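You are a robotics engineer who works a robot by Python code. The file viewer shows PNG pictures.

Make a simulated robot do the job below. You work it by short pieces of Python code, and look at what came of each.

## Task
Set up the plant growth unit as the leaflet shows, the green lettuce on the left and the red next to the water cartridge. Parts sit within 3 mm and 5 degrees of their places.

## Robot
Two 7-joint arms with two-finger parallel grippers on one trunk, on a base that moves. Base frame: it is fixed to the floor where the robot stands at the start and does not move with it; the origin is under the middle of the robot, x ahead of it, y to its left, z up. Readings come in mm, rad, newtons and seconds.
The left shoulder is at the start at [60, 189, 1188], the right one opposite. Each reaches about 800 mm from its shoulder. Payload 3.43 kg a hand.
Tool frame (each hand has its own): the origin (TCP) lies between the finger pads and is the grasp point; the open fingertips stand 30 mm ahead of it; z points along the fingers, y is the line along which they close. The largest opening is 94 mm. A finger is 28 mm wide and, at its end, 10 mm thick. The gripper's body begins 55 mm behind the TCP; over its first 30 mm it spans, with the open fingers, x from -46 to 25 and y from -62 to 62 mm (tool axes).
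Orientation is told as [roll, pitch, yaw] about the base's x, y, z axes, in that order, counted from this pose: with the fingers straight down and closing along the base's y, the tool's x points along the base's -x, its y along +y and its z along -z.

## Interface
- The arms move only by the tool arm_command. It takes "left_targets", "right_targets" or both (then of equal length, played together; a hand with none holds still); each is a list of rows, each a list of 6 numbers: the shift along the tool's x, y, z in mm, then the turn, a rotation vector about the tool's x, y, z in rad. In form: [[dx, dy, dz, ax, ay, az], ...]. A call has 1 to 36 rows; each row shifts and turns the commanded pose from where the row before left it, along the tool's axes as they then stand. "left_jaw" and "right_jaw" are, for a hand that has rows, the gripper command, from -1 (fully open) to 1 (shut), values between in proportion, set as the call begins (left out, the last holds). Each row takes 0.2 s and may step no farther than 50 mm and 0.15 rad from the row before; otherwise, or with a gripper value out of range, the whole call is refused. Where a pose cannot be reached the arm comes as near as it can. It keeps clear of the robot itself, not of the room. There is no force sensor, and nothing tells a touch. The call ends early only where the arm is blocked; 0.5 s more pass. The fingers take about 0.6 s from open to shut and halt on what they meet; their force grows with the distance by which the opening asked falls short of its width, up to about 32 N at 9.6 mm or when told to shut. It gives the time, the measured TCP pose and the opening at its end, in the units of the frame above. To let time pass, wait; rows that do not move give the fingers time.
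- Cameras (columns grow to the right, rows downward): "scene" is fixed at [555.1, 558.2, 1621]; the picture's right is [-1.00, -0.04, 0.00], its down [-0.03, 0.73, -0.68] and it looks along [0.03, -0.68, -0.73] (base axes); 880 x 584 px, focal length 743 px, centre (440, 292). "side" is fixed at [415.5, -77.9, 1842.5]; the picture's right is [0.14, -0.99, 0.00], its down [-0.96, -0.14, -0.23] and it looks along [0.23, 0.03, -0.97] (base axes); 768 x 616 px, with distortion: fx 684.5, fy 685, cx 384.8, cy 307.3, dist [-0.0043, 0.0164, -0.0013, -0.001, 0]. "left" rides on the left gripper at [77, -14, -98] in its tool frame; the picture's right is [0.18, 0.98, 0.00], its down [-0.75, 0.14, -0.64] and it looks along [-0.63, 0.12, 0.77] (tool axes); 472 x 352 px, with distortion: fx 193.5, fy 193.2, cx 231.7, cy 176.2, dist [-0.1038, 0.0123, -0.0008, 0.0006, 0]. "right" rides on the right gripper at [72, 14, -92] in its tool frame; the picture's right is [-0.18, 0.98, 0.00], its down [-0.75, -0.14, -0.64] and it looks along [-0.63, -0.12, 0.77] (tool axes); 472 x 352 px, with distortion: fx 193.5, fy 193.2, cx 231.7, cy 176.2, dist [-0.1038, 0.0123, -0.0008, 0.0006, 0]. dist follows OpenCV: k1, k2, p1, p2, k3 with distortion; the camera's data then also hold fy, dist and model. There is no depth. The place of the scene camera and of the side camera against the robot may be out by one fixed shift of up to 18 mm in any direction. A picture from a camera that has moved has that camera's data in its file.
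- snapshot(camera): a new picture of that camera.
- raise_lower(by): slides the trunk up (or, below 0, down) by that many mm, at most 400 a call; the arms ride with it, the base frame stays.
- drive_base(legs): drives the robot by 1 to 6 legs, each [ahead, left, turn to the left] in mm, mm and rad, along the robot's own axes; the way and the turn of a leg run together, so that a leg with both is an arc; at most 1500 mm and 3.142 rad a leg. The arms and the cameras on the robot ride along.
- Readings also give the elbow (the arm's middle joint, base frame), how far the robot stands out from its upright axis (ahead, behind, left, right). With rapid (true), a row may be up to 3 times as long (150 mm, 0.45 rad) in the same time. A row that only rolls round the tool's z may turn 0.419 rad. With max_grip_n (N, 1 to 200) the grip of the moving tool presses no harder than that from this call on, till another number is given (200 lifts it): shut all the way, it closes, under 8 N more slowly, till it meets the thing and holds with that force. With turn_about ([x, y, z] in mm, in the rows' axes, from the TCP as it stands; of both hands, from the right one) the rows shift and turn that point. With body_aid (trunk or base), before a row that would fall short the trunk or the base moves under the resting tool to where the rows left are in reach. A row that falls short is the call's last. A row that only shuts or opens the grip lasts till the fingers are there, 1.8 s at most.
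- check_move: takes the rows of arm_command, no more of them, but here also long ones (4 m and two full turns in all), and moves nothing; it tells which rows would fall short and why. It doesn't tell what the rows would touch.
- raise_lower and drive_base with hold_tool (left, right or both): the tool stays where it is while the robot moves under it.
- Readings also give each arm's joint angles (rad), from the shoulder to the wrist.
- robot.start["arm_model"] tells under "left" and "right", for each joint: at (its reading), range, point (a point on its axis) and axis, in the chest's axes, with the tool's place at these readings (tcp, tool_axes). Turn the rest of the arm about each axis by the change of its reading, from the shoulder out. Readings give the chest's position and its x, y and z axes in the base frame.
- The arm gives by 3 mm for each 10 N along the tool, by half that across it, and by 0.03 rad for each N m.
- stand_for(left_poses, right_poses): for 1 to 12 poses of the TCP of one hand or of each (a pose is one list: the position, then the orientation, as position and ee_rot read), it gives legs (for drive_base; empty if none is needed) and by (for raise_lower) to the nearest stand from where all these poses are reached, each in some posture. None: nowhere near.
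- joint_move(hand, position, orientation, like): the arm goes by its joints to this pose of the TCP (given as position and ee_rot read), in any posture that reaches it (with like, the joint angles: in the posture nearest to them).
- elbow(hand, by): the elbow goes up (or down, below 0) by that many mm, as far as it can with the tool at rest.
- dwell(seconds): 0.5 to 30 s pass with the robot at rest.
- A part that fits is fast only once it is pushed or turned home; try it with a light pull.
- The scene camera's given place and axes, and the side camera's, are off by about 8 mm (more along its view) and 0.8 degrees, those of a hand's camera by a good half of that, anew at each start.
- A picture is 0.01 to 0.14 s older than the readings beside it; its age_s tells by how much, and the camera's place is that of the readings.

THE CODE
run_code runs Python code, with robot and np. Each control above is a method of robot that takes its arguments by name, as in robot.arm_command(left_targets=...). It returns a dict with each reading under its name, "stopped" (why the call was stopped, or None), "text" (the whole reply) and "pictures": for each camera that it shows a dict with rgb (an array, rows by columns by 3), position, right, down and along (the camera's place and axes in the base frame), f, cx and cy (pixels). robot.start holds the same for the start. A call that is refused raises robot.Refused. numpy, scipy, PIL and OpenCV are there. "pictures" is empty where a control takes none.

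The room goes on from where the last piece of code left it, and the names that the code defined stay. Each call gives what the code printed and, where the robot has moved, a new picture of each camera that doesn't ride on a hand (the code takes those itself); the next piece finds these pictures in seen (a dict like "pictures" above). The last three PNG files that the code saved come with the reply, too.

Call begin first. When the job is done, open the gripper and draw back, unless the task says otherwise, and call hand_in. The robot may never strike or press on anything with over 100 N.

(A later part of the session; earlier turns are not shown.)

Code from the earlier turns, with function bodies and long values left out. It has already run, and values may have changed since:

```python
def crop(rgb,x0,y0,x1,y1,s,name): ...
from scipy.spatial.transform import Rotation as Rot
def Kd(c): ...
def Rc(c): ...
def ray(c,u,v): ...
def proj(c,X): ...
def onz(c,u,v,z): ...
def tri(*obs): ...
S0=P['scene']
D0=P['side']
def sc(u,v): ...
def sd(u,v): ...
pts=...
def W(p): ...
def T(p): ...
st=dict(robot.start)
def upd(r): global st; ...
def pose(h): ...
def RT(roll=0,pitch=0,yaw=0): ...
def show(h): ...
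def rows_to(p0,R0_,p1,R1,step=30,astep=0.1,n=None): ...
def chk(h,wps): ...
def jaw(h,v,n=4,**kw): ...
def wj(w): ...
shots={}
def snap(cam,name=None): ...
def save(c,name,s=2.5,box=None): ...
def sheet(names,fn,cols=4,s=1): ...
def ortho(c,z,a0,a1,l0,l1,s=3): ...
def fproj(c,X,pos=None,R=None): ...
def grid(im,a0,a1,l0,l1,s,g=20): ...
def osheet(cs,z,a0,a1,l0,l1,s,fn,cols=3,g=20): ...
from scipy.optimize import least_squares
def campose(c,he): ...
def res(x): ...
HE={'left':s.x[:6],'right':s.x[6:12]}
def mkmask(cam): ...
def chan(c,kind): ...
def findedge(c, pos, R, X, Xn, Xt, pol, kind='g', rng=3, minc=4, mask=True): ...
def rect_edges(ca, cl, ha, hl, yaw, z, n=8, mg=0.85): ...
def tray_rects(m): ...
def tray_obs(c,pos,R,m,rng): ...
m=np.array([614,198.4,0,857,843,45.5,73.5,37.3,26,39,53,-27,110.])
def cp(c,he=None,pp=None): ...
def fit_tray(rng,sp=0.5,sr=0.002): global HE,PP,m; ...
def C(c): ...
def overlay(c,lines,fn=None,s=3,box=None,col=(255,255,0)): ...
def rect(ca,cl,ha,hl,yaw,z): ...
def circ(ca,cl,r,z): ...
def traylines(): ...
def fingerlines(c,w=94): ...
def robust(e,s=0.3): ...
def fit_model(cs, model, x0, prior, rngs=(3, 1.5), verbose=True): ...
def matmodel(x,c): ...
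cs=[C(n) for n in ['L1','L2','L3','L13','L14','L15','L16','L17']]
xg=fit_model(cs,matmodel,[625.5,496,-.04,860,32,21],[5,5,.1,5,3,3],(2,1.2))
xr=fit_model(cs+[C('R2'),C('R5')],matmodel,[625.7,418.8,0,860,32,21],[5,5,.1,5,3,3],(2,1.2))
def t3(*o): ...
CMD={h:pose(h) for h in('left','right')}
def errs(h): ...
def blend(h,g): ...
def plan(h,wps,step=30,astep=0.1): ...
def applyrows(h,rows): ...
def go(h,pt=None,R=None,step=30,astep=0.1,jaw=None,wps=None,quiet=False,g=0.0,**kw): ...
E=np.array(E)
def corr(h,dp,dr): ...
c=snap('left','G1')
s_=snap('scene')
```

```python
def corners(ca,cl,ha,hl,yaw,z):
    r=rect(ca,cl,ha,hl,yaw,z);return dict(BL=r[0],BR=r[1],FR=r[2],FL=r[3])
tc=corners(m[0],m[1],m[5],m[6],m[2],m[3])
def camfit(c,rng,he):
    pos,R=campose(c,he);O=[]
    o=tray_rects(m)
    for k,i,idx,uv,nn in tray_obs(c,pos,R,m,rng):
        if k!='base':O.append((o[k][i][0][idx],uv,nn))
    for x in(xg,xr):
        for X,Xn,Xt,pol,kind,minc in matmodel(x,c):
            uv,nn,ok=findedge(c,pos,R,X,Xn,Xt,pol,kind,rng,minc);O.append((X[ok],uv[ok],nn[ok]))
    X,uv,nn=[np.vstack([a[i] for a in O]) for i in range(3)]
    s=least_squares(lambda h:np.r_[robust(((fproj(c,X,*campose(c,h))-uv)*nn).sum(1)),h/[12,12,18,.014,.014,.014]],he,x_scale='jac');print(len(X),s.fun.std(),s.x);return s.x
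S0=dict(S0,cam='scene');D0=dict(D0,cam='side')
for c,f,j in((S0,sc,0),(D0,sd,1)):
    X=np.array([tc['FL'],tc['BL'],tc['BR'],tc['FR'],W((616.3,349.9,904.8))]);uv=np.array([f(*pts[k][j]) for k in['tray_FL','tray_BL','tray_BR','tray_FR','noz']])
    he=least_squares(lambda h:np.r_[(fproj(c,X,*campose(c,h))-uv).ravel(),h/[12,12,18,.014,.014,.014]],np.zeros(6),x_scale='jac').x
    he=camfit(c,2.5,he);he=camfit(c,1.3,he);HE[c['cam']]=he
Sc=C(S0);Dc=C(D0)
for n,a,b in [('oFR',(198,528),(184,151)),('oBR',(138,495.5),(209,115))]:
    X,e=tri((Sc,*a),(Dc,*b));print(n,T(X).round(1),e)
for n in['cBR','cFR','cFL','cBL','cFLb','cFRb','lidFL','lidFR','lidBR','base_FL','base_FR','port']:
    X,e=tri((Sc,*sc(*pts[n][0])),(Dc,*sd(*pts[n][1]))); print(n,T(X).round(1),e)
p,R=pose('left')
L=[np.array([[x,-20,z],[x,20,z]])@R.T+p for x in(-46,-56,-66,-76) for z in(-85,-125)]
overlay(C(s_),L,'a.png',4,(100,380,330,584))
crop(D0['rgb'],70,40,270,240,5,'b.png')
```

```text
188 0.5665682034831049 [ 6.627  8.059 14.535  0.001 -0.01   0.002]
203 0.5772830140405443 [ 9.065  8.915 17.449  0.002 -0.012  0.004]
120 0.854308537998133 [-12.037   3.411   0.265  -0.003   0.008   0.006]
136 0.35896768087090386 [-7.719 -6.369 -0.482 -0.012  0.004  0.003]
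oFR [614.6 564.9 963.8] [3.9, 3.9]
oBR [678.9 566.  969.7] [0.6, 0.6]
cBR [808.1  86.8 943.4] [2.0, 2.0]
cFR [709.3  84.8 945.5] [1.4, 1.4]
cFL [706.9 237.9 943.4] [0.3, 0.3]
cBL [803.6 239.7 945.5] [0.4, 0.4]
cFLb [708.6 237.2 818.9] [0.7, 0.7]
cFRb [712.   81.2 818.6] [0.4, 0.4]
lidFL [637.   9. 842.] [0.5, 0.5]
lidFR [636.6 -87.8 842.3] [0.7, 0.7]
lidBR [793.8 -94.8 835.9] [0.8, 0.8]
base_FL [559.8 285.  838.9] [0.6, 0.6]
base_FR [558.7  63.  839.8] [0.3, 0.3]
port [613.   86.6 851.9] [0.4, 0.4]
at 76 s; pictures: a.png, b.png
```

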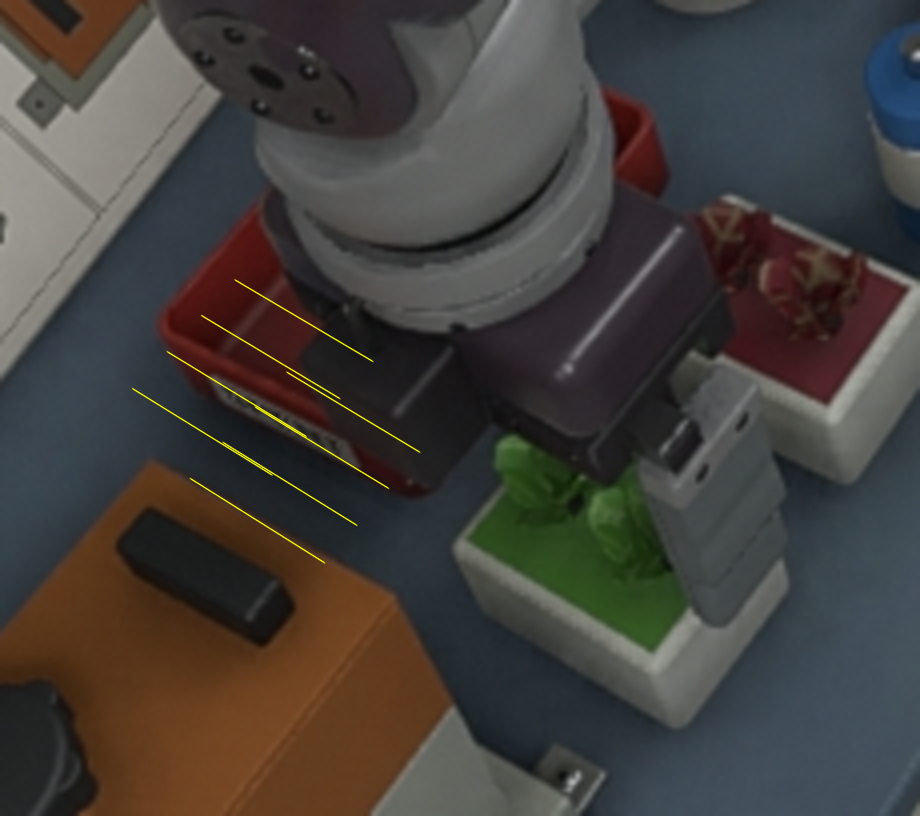

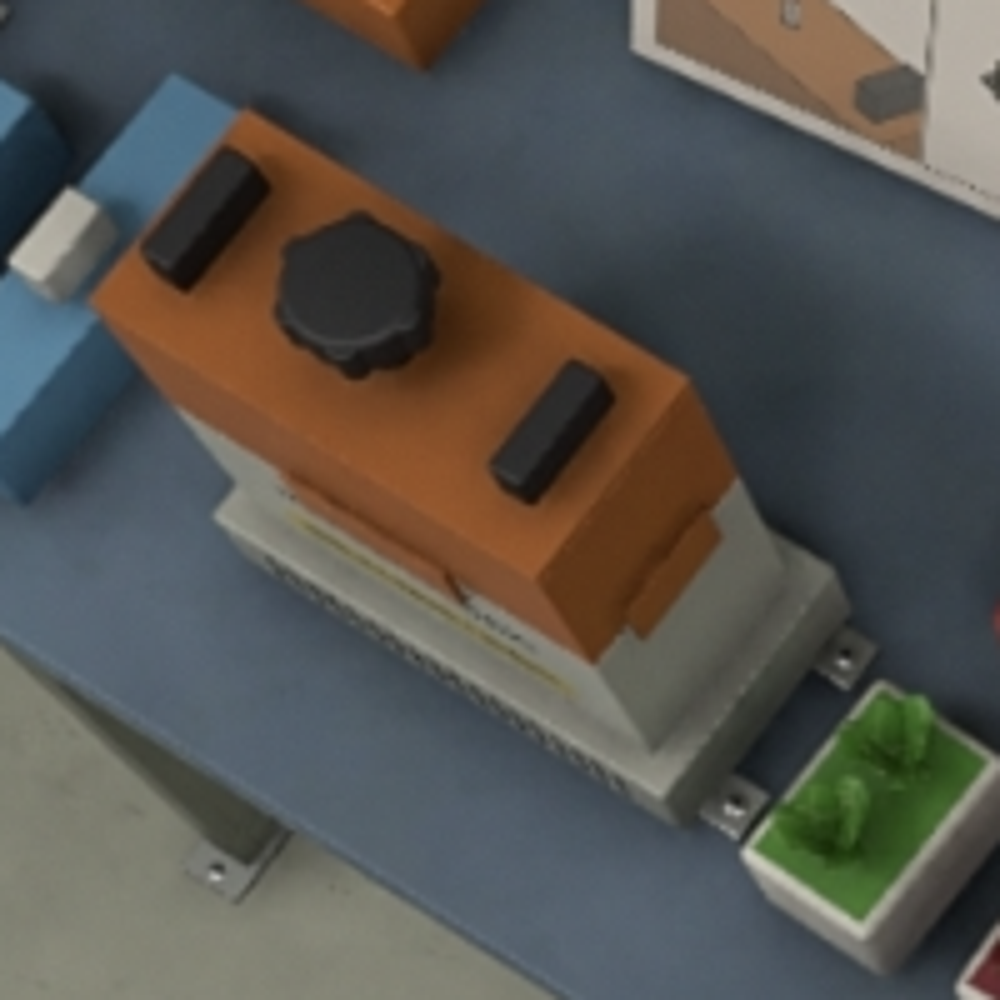

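```python
go('left',(625,495.3,873.5),RT(0,0,87.1),step=10)
c=snap('left','G2')
x=fit_model([C(c)],matmodel,xg,[5,5,.1,.01,.01,.01],(2,1.2))
jaw('left',1,6,max_grip_n=16)
c=snap('left','G3');overlay(C(c),[rect(*xg[[0,1,4,5,2,3]])]+fingerlines(c,st['left_gripper_width']),'a.png',3)
x=fit_model([C(c)],matmodel,xg,[5,5,.1,.01,.01,.01],(2,1.2))
```

```text
left T [623.9 494.9 874.1] rpy [ 0.11  0.11 87.2 ] w 86.9 q [0.17 0.83 0.39 1.59 0.01 0.33 1.34] t 77.5
    err [-1.1 -0.4  0.6] [-0.11  0.12  0.1 ]
n 30 mad px 0.18 [625.903 496.61   -0.048 861.396  31.863  20.914]
left T [624.2 494.5 873.8] rpy [ 0.11 -0.06 87.2 ] w 71.5 q [0.16 0.83 0.39 1.59 0.   0.33 1.35] t 79.7
n 25 mad px 0.13 [623.676 495.914  -0.047 861.396  31.864  20.915]
at 80 s; pictures: scene, side, a.png
```

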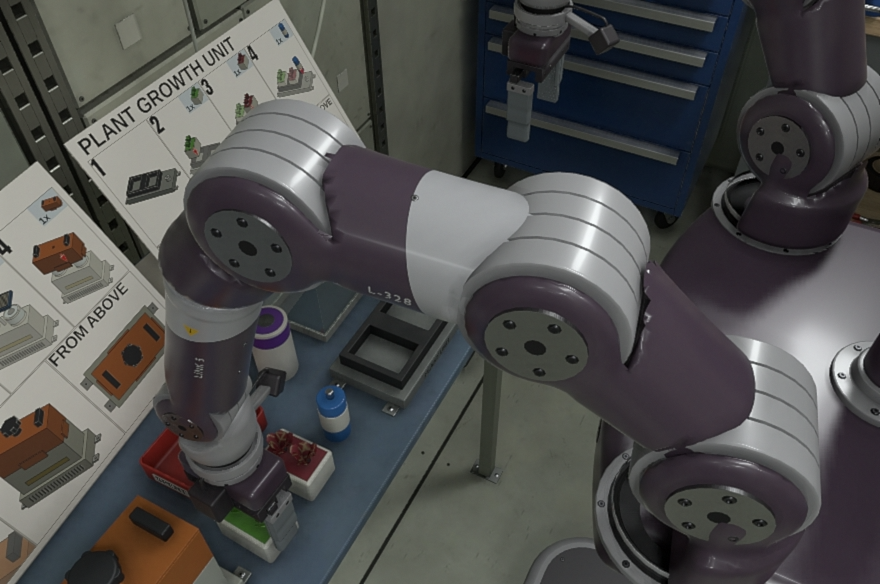

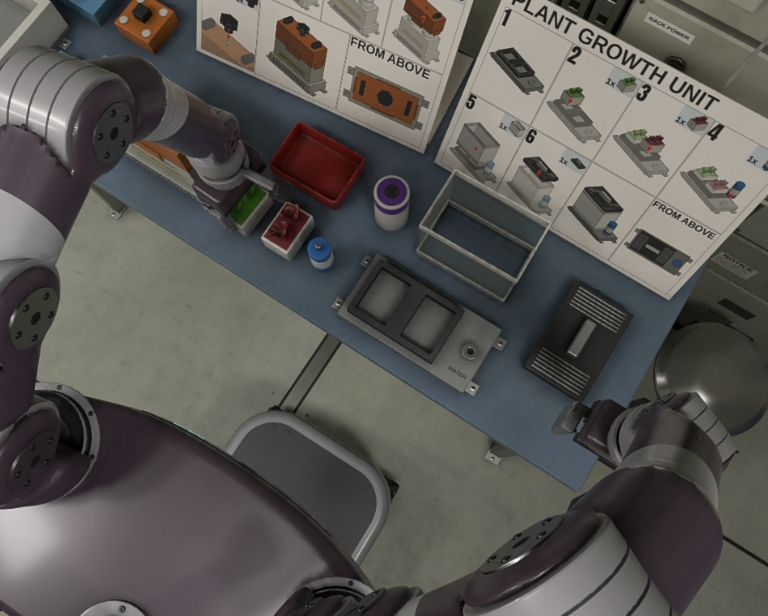

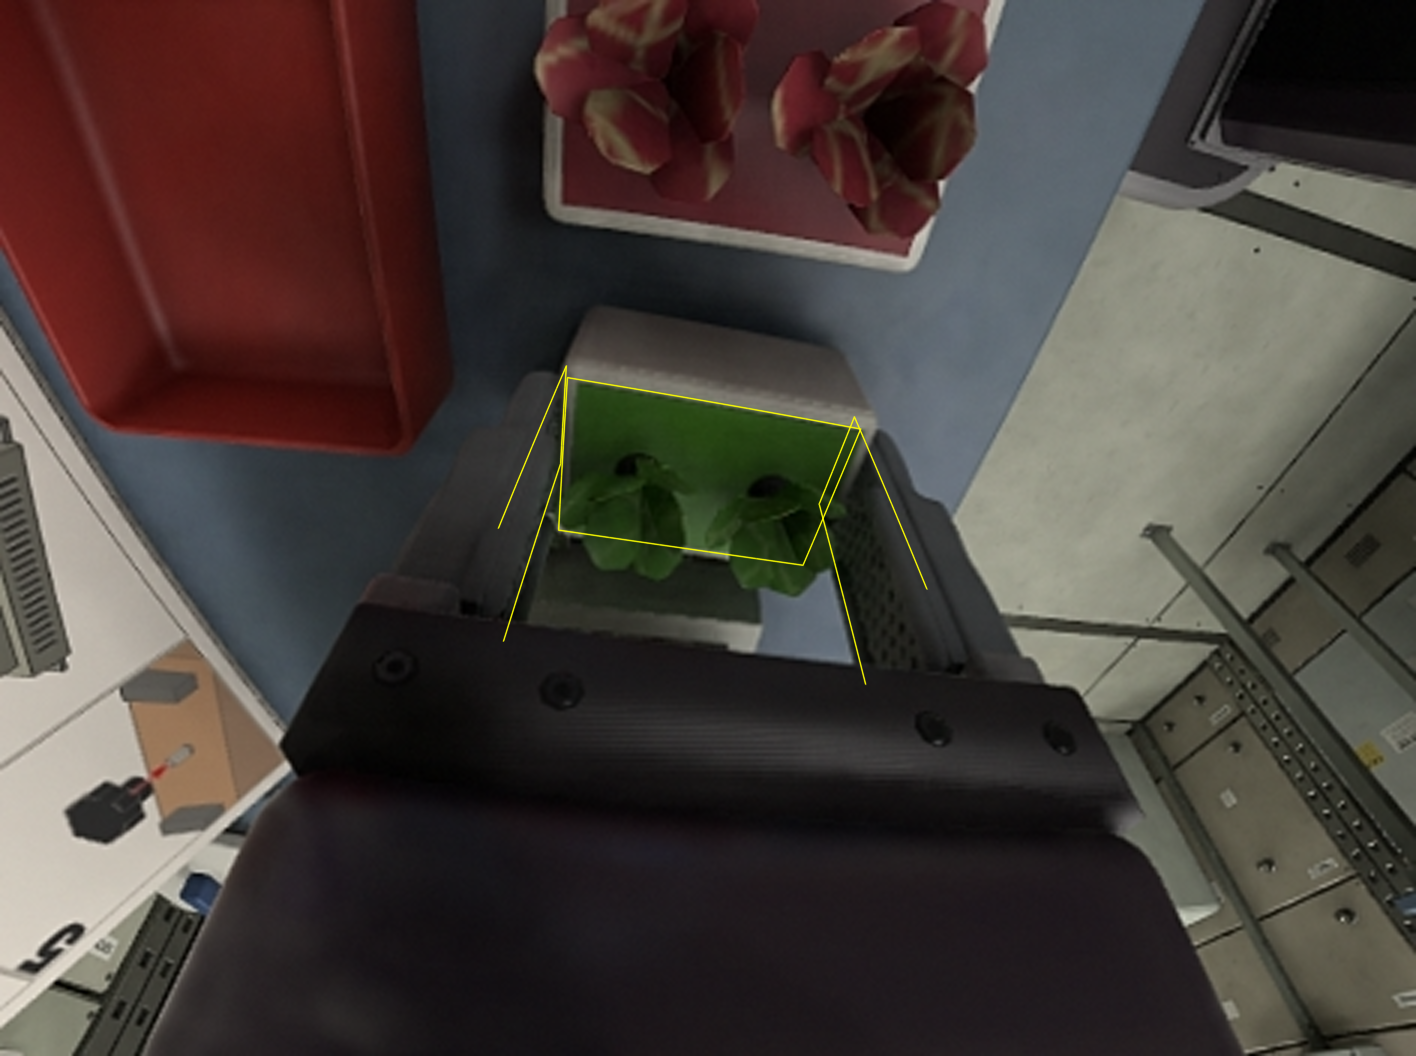

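```python
MT={}
for h in('left','right'):
    ps=[];Rs=[]
    for n,c in shots.items():
        if c['cam']==h:
            p,R=c['tool'];pos,Rcam=campose(c,HE[h]);ps.append(R.T@(pos-p));Rs.append(R.T@Rcam)
    MT[h]=(np.mean(ps,0),Rot.from_matrix(Rs).mean().as_matrix());print(h,MT[h][0],np.std(ps,0),len(ps))
def camat(c,p,R):
    d=dict(c);mp,mR=MT[c['cam']];Rm=R@mR;d.update(position=p+R@mp,right=Rm[:,0],down=Rm[:,1],along=Rm[:,2],tool=(p,R));return d
def shot(h,name=None):
    c=snap(h,name);c['cmd']=CMD[h];return camat(c,*CMD[h])
go('left',wps=[((625,495.3,900),None),((622,480,990),None),((614,238,990),RT(0,0,89.7))],step=25)
go('left',(614,238,935),step=15)
c=shot('left','G4')
overlay(c,traylines()+fingerlines(c,72),'a.png',3)
```

```text
left [  78.912  -16.534 -100.535] [1.318 0.74  1.036] 20
right [  83.944   14.871 -107.12 ] [0.881 1.133 0.866] 14
left T [615.4 237.4 988.9] rpy [ 0.29  0.06 89.83] w 71.5 q [-0.46  0.63  0.28  1.59  0.    0.64  2.02] t 83.4
    err [ 1.4 -0.6 -1.1] [-0.06  0.29  0.13]
left T [614.2 237.6 935.6] rpy [ 0.29  0.06 89.83] w 71.5 q [-0.46  0.74  0.33  1.55  0.01  0.52  2.02] t 84.6
    err [ 0.2 -0.4  0.6] [-0.06  0.29  0.13]
at 85 s; pictures: scene, side, a.png
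```

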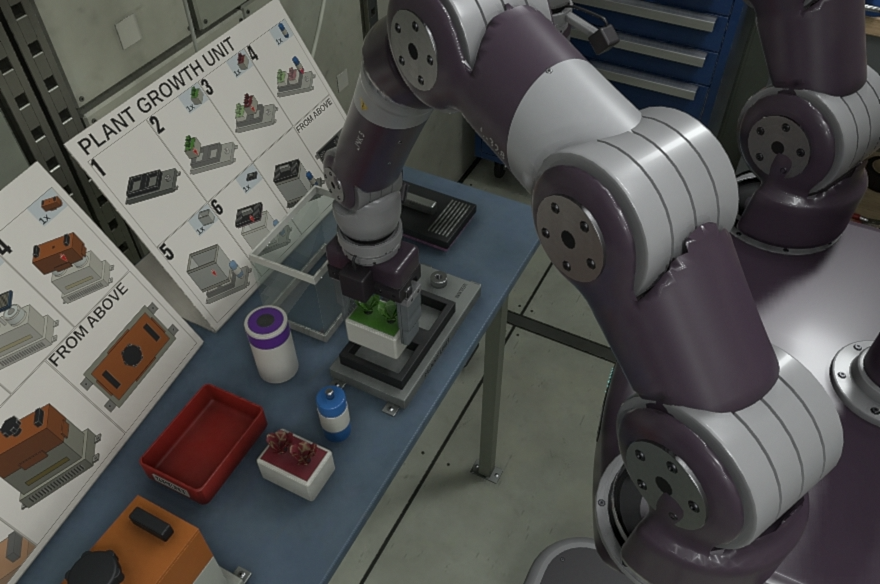

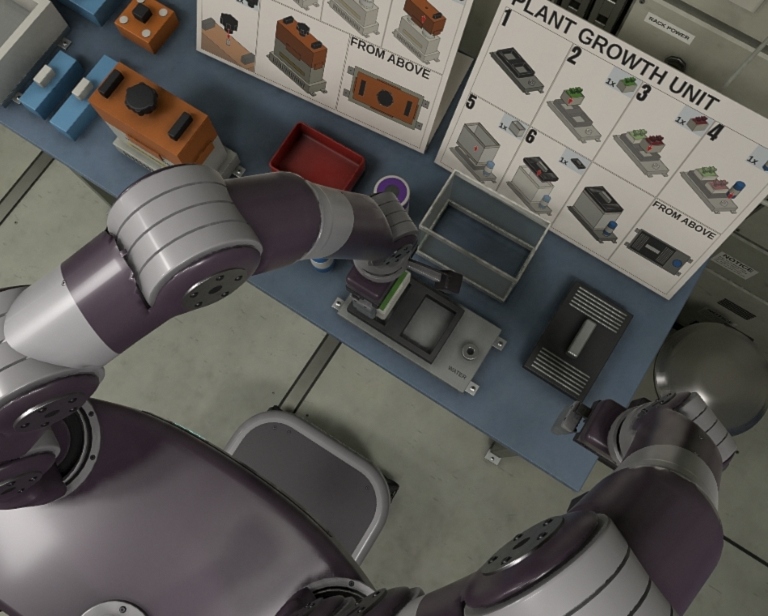

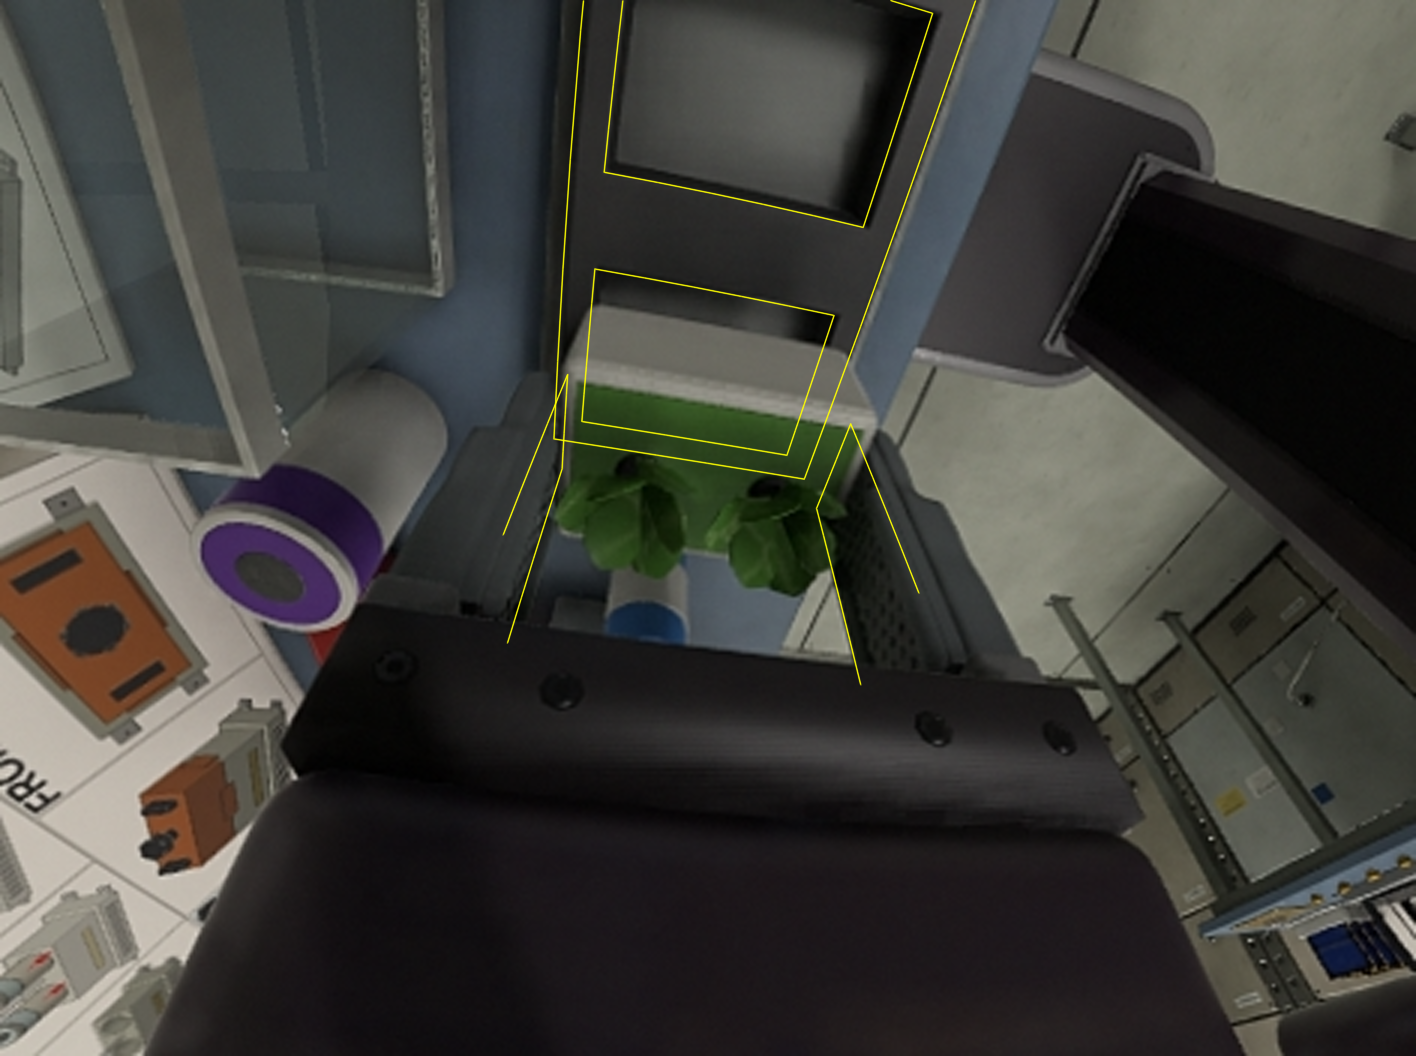

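```python
def tray_in(c,keys=None,rngs=(2.5,1.2),dz=0.3,excl=None):
    # offset of the tray (da,dl,yaw,dz) as seen by c
    mm=m.copy();x=np.zeros(4);R=Rc(c);pos=c['position']
    def mk(x):
        q=m.copy();q[0]+=x[0];q[1]+=x[1];q[2]+=x[2];q[3]+=x[3];q[4]+=x[3];return q
    for rng in rngs:
        O=[o for o in tray_obs(c,pos,R,mk(x),rng) if o[0]!='base' and (keys is None or (o[0],o[1]) in keys or o[0] in keys)]
        if excl is not None:
            O2=[]
            for k,i,idx,uv,nn in O:
                ok=~excl(uv)
                if ok.sum()>1:O2.append((k,i,idx[ok],uv[ok],nn[ok]))
            O=O2
        def raw(y):
            o=tray_rects(mk(y));return [((fproj(c,o[k][i][0][idx],pos,R)-uv)*nn).sum(1) for k,i,idx,uv,nn in O]
        x=least_squares(lambda y:np.r_[robust(np.hstack(raw(y))),y/[4,4,.02,dz]],x,x_scale='jac').x
    print('tray off',x,[(o[0],o[1],len(r),np.median(r).round(2)) for o,r in zip(O,raw(x))]);return x
def inbox(uv): return (uv[:,1]>98+(uv[:,0]-195)*.18)&(uv[:,0]>180)&(uv[:,0]<300)
for z in(935,920):
    go('left',(614,238,z),step=15)
    c=shot('left');c['mask']=False
    tray_in(c,excl=inbox)
    x=fit_model([c],matmodel,[614,238.5,0,z-13.5,32,21],[5,5,.1,.3,.01,.01],(2,1.2))
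    x=fit_model([c],matmodel,[614,238.5,0,z-13.5,32,21],[5,5,.1,3,.01,.01],(2,1.2))
overlay(c,traylines()+[rect(*x[[0,1,4,5,2,3]]),rect(x[0],x[1],36,25,x[2],x[3]-40)],'a.png',6,(150,0,340,210))
```

```text
left T [614.1 237.6 935.6] rpy [ 0.29  0.06 89.83] w 71.5 q [-0.46  0.74  0.33  1.55  0.01  0.52  2.02] t 84.8
    err [ 0.1 -0.4  0.6] [-0.06  0.29  0.13]
tray off [-0.533  0.007 -0.005  0.001] [('outt', 1, 9, np.float64(0.0))]
n 27 mad px 0.09 [613.4   237.713  -0.005 922.049  32.002  21.001]
n 27 mad px 0.07 [613.367 237.225  -0.003 922.947  32.     21.   ]
left T [614.1 237.7 921.6] rpy [ 0.29  0.06 89.83] w 71.5 q [-0.47  0.77  0.34  1.53  0.01  0.5   2.02] t 85.4
    err [ 0.1 -0.3  1.6] [-0.06  0.29  0.13]
tray off [-0.621  0.005 -0.005  0.001] [('outt', 1, 9, np.float64(-0.04))]
n 27 mad px 0.12 [613.4   237.726  -0.005 907.035  32.002  21.001]
n 27 mad px 0.07 [613.372 237.239  -0.003 907.921  32.     21.   ]
at 85 s; pictures: scene, side, a.png
```

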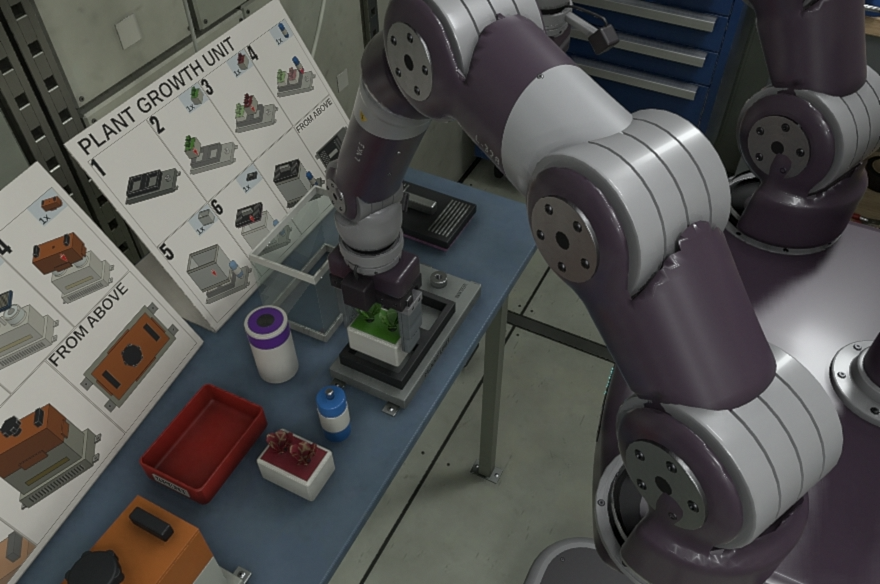

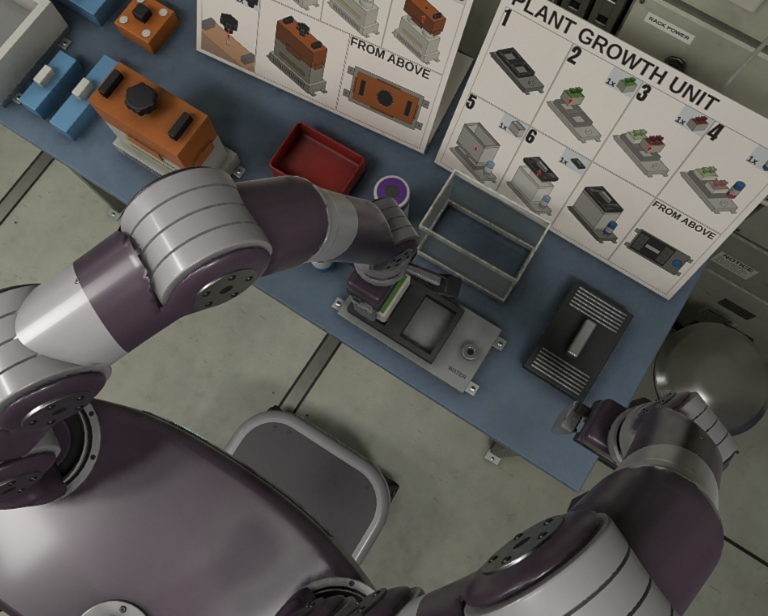

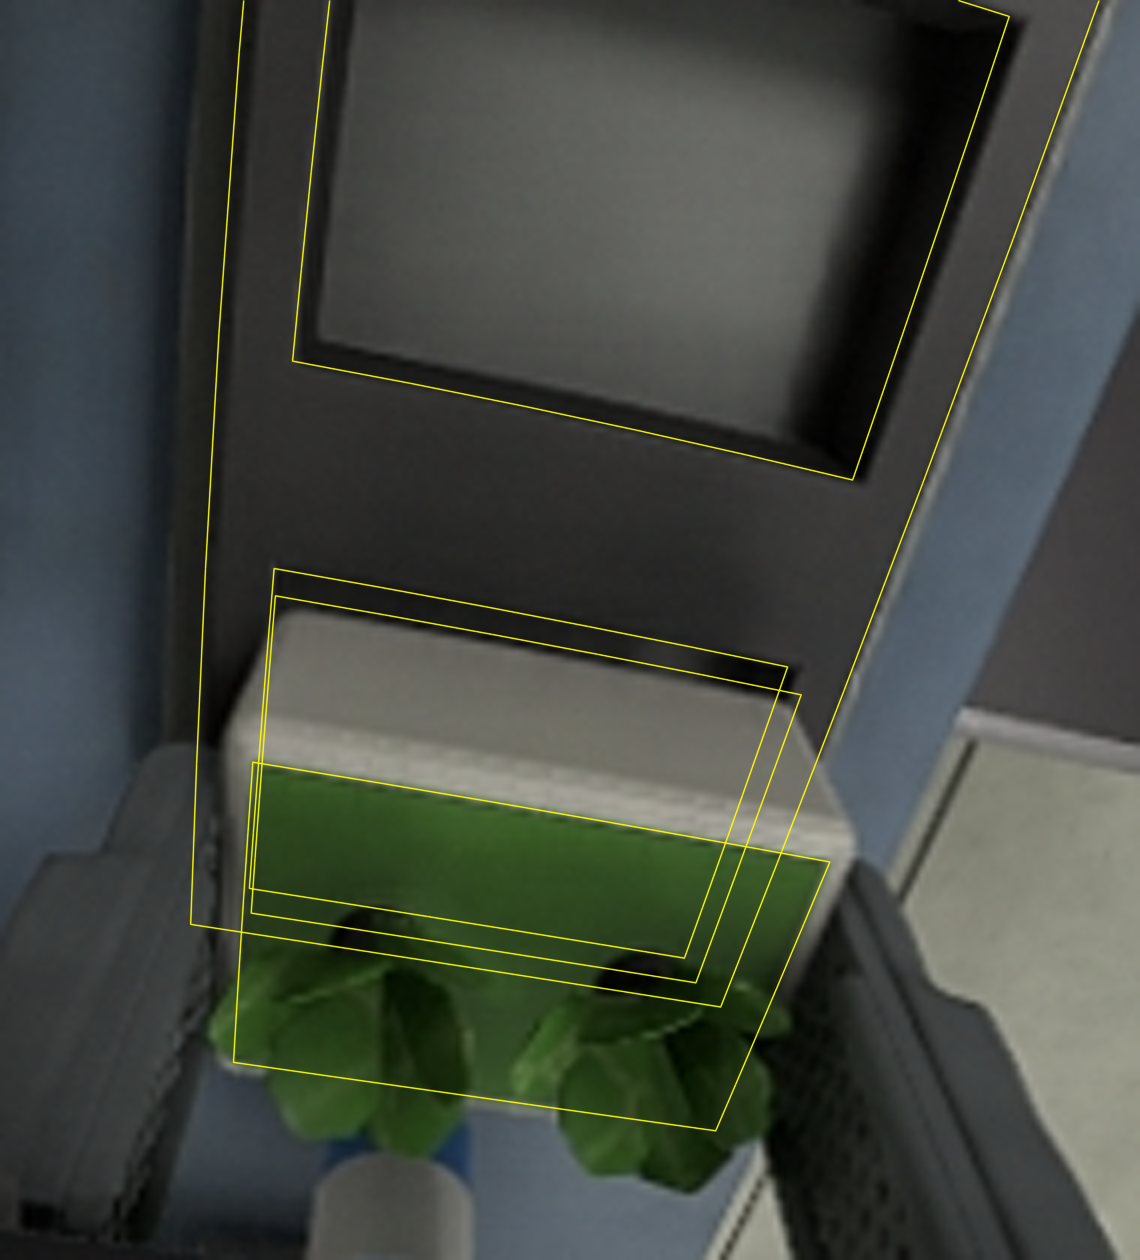

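```python
def bright(c,g=2.5):
    d={k:v for k,v in c.items() if not k.startswith('_')};d['rgb']=np.clip(c['rgb'].astype(float)*g,0,255).astype(np.uint8);return d
def traymodel(sel):
    def f(x,c):
        q=m.copy();q[0]+=x[0];q[1]+=x[1];q[2]+=x[2];q[3]+=x[3];q[4]+=x[3];o=tray_rects(q);out=[]
        for k,i,pol in sel:
            X,n,t=o[k][i];out.append((X,X+n,X+t,pol,'g',2))
        return out
    return f
# edge index: 0 far, 1 near, 2 left, 3 right
cb=bright(c)
xt=fit_model([cb],traymodel([('Rt',0,1),('Rt',1,1),('Rt',2,1),('Rb',0,-1),('Rb',2,-1),('Lt',3,-1),('outt',1,1),('outt',0,-1)]),[0,0,0,0],[4,4,.02,2],(2.5,1.2))
print([(o[0],o[1].sum()) for o in fit_model.O[0]])
m0=m.copy();m[:4]+=xt
overlay(cb,traylines()+[rect(x[0],x[1],36,25,x[2],x[3]-40)],'a.png',6,(150,0,340,160));m=m0.copy()
```

```text
n 46 mad px 0.19 [-0.531  0.11  -0.002  0.316]
[(0, np.int64(6)), (2, np.int64(8)), (3, np.int64(6)), (4, np.int64(8)), (5, np.int64(5)), (6, np.int64(11)), (7, np.int64(2))]
at 85 s; pictures: a.png
```

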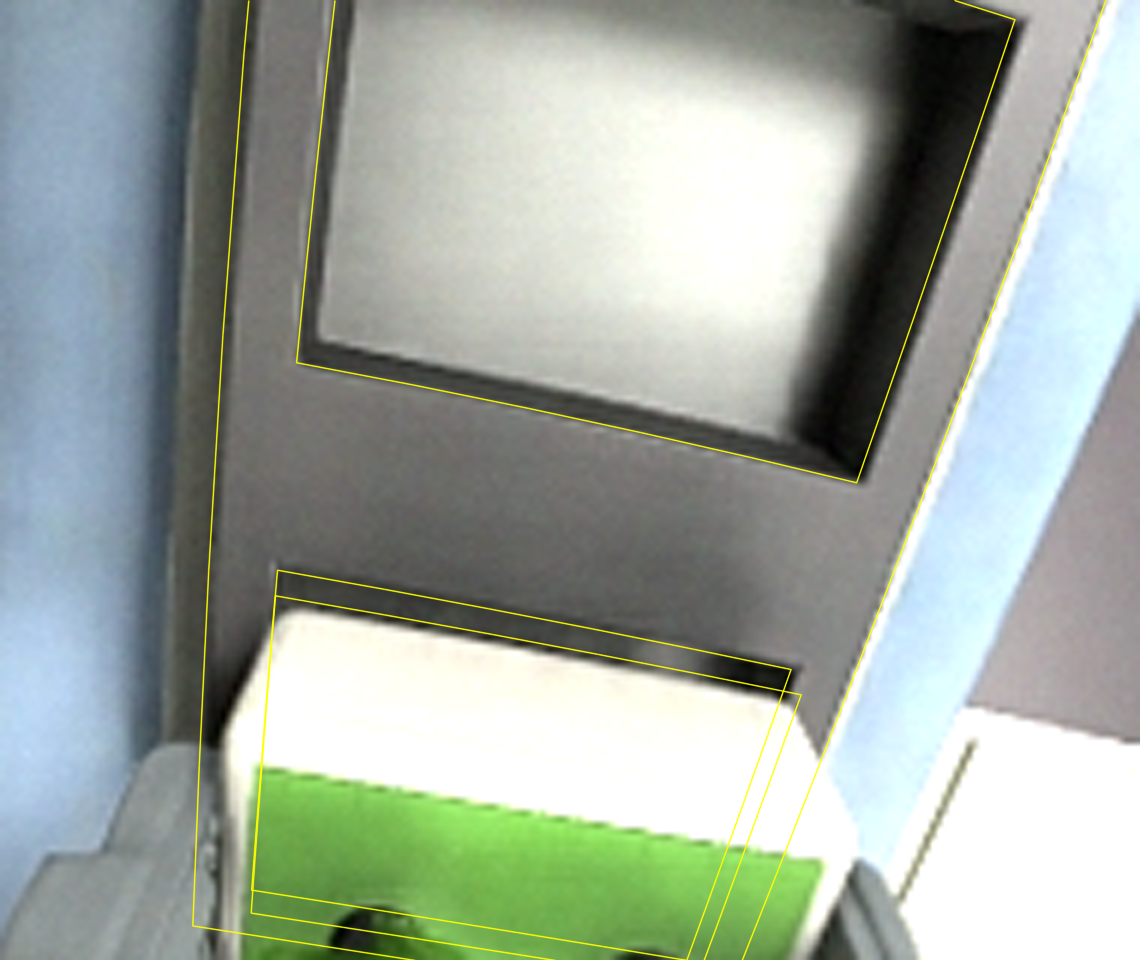

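```python
def inhand(h,x0,label=''):
    c=shot(h);c['mask']=False;p=T(CMD[h][0])
    x=fit_model([c],matmodel,[p[0]+x0[0],p[1]+x0[1],0,p[2]+x0[2],32,21],[5,5,.1,3,.01,.01],(2.5,1.2),False)
    d=np.array([x[0],x[1],x[3]])-p;print('   box-tcp',d.round(2),'yaw',x[2].round(4));return c,d
for z in(913,908,903,898):
    go('left',(613.8,238.5,z),step=4)
    c,d=inhand('left',(-.6,-.76,-12.1))
    if abs(d[2]+12.1)>1.2 or errs('left')[0][2]>2.6: print('touch?');break
overlay(c,traylines(),'a.png',5,(130,0,360,210))
save(snap('scene'),'b.png',5,(310,240,490,420))
```

```text
left T [613.6 237.8 912.4] rpy [ 0.29  0.06 89.83] w 71.5 q [-0.46  0.79  0.35  1.52  0.01  0.48  2.02] t 86.2
    err [-0.2 -0.7 -0.6] [-0.06  0.29  0.13]
   box-tcp [ -0.64  -0.79 -12.02] yaw -0.0032
left T [614.5 238.7 907.1] rpy [ 0.29  0.17 89.83] w 71.5 q [-0.46  0.8   0.35  1.52  0.01  0.48  2.02] t 87.0
    err [ 0.7  0.2 -0.9] [-0.17  0.29  0.13]
   box-tcp [ -0.63  -0.77 -12.05] yaw -0.0035
left T [613.8 239.8 903.1] rpy [ 0.29  0.06 89.83] w 71.5 q [-0.46  0.81  0.35  1.51  0.01  0.47  2.02] t 87.7
    err [-0.   1.3  0.1] [-0.06  0.29  0.13]
   box-tcp [ -0.63  -0.76 -12.07] yaw -0.0036
left T [613.7 239.  897.8] rpy [ 0.29  0.17 89.83] w 71.5 q [-0.46  0.83  0.35  1.5   0.01  0.46  2.02] t 88.4
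    err [-0.1  0.5 -0.2] [-0.17  0.29  0.13]
   box-tcp [ -0.63  -0.77 -12.03] yaw -0.0032
at 88 s; pictures: scene, side, a.png, b.png
```

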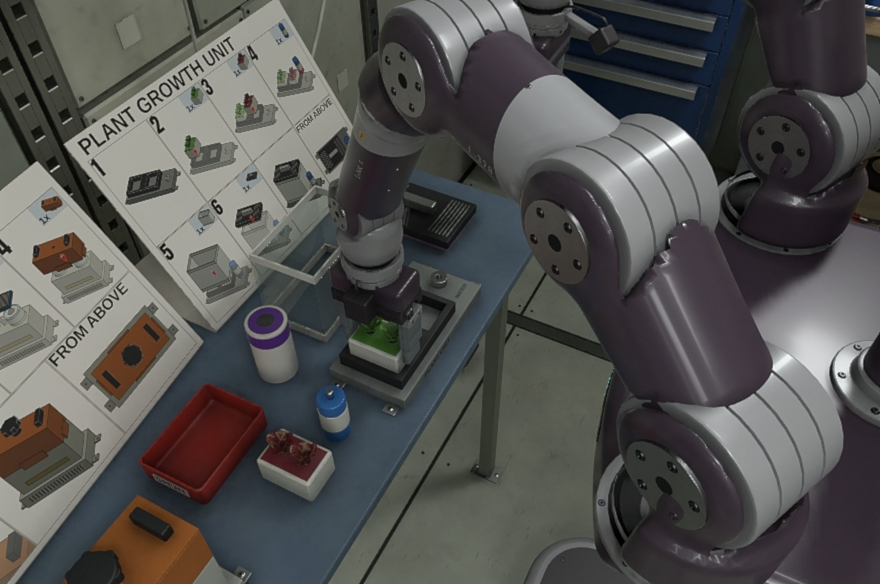

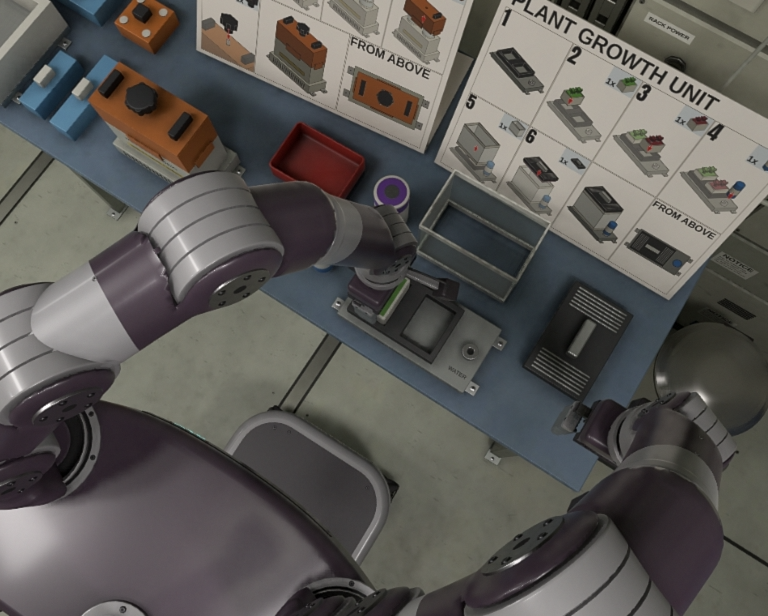

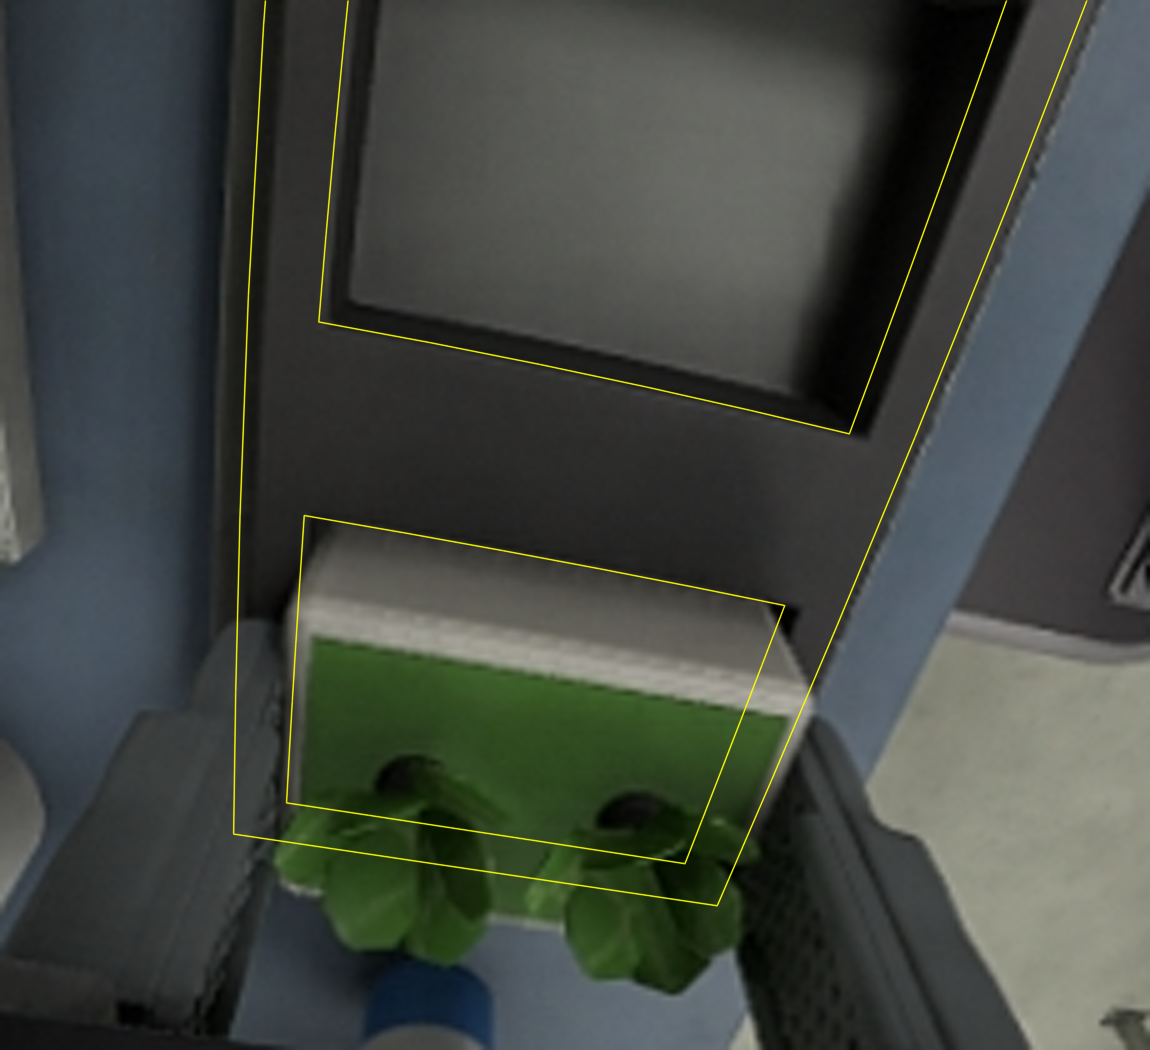

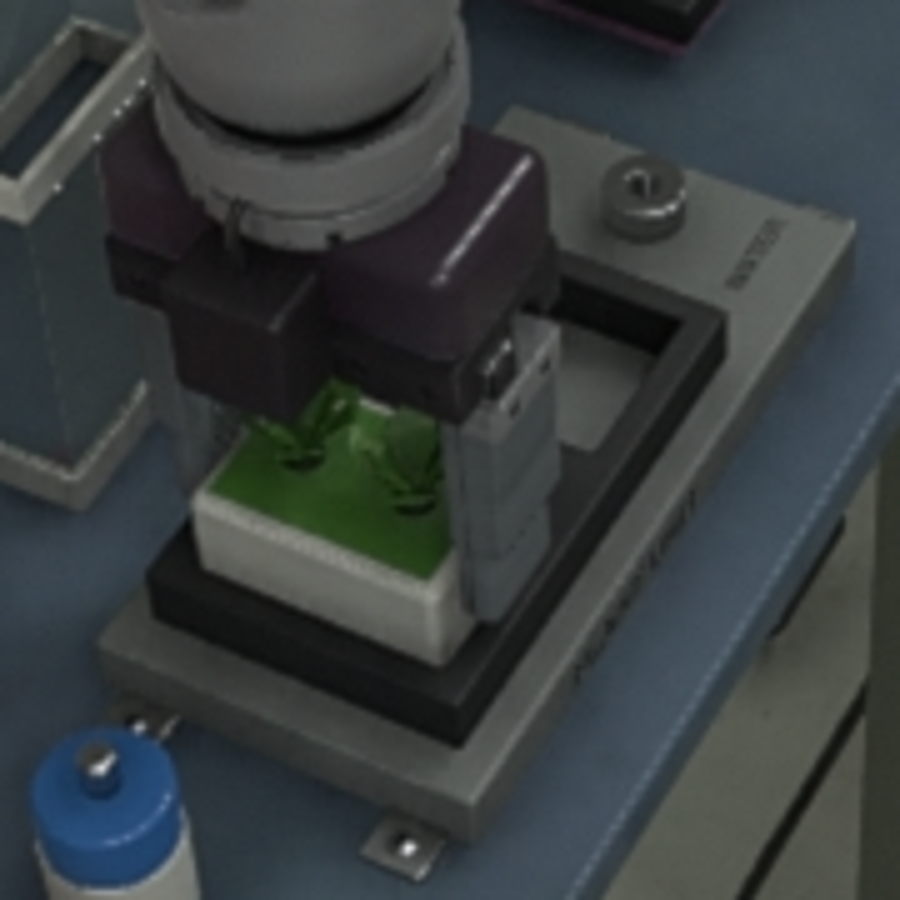

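```python
sel=[('Rt',0,1),('Rt',1,1),('Rt',2,1),('Rb',0,-1),('Rb',2,-1),('outt',1,1)]
for z in(895,893,891.5,890):
    go('left',(613.6,238.5,z),step=4)
    c,d=inhand('left',(-.6,-.76,-12.1))
    xt=fit_model([bright(c)],traymodel(sel),[-1,0,0,0],[4,4,.02,3],(2.5,1.2))
    if abs(d[2]+12.1)>0.6: print('touch?');break
```

```text
left T [613.1 238.4 895.6] rpy [ 0.34  0.11 89.72] w 71.5 q [-0.46  0.83  0.36  1.5   0.01  0.46  2.02] t 88.9
    err [-0.5 -0.1  0.6] [-0.11  0.34  0.02]
   box-tcp [ -0.63  -0.77 -12.05] yaw -0.0033
n 38 mad px 0.21 [-0.573 -0.011 -0.001  0.397]
left T [613.5 238.7 894.2] rpy [ 0.29 -0.06 89.83] w 71.5 q [-0.47  0.84  0.36  1.5   0.01  0.45  2.02] t 89.4
    err [-0.1  0.2  1.2] [0.06 0.29 0.13]
   box-tcp [ -0.63  -0.75 -12.07] yaw -0.0036
n 38 mad px 0.21 [-0.478  0.268 -0.004  0.32 ]
left T [612.9 238.9 892.2] rpy [ 0.23  0.   89.66] w 71.5 q [-0.46  0.84  0.36  1.5   0.01  0.45  2.02] t 89.8
    err [-0.7  0.4  0.7] [ 0.    0.23 -0.04]
   box-tcp [ -0.63  -0.78 -12.04] yaw -0.0034
n 38 mad px 0.2 [-1.029 -0.489  0.002  1.685]
left T [613.1 238.8 892.1] rpy [ 0.34  0.11 89.66] w 71.5 q [-0.47  0.84  0.36  1.49  0.    0.45  2.02] t 90.2
    err [-0.5  0.3  2.1] [-0.11  0.34 -0.04]
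   box-tcp [ -0.63  -0.73 -12.12] yaw -0.0036
n 40 mad px 0.25 [-1.116 -0.45  -0.004  0.494]
at 90 s; pictures: scene, side
```

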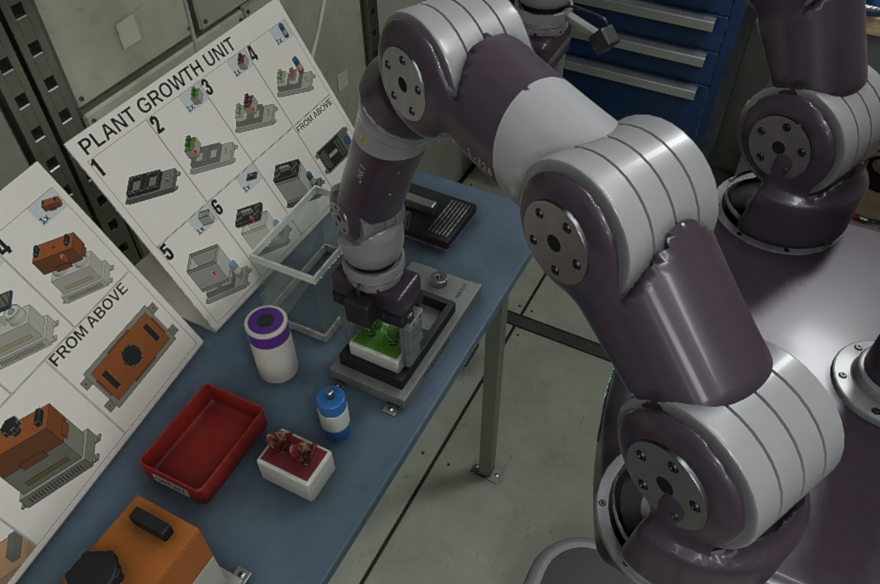

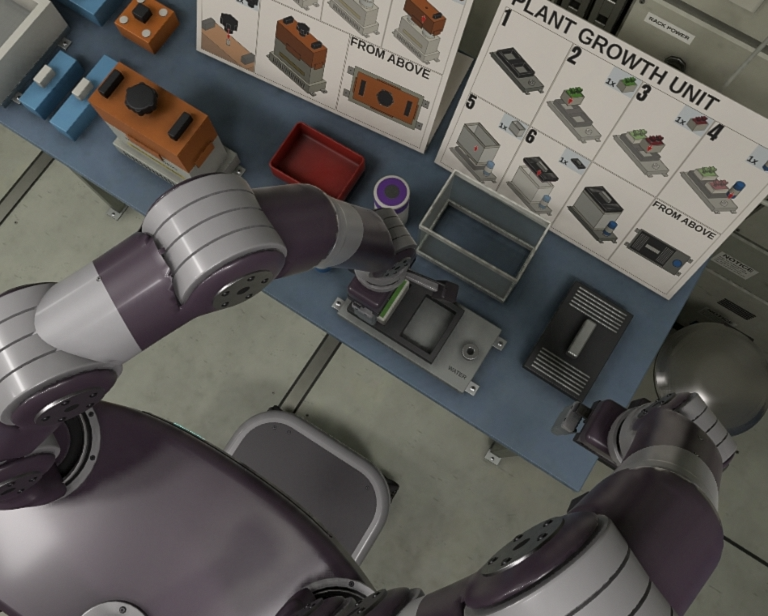

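```python
go('left',(613.6,238.5,892))
jaw('left',wj(86),4)
go('left',wps=[((613.6,238.5,930),None),((613.6,238.5,985),None)],step=15)
c=shot('left','G5');c['mask']=False
xg2=fit_model([c],matmodel,[613.4,237.7,0,880,32,21],[5,5,.1,3,.01,.01],(2.5,1.2))
overlay(c,traylines(),'b.png',3)
go('left',(626.3,418.8,985),RT(0,0,90.1))
go('left',(626.3,418.8,915),step=15)
c=shot('left','Rd1');c['mask']=False
x=fit_model([c],matmodel,[626.1,418.6,0,860.5,32,21],[5,5,.1,.3,.01,.01],(2.5,1.2))
overlay(c,[rect(*x[[0,1,4,5,2,3]])]+fingerlines(c,86),'a.png',3)
```

```text
left T [613.4 238.8 892.1] rpy [ 0.34  0.11 89.66] w 71.5 q [-0.47  0.84  0.36  1.49  0.    0.45  2.02] t 90.6
    err [-0.2  0.3  0.1] [-0.11  0.34 -0.04]
left T [614.1 236.9 892.1] rpy [ 0.46  0.   89.66] w 85.6 q [-0.47  0.84  0.36  1.49  0.    0.46  2.02] t 91.8
left T [613.4 240.5 985.5] rpy [ 0.34  0.11 89.66] w 85.6 q [-0.46  0.63  0.3   1.59  0.    0.62  2.02] t 93.7
    err [-0.2  2.   0.5] [-0.11  0.34 -0.04]
n 45 mad px 0.06 [614.094 236.779  -0.002 880.264  32.     21.   ]
left T [625.9 419.6 985. ] rpy [-0.17  0.11 90.18] w 85.6 q [-0.03  0.53  0.36  1.71  0.01  0.54  1.59] t 95.6
    err [-0.4  0.8  0. ] [-0.11 -0.17  0.08]
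left T [625.6 417.6 913.9] rpy [ 0.    0.   90.35] w 85.6 q [-0.04  0.68  0.43  1.64  0.    0.39  1.6 ] t 97.0
    err [-0.7 -1.2 -1.1] [-0.   -0.    0.25]
n 37 mad px 0.08 [626.888 418.834  -0.002 860.631  32.     21.001]
at 97 s; pictures: scene, side, b.png, a.png
```

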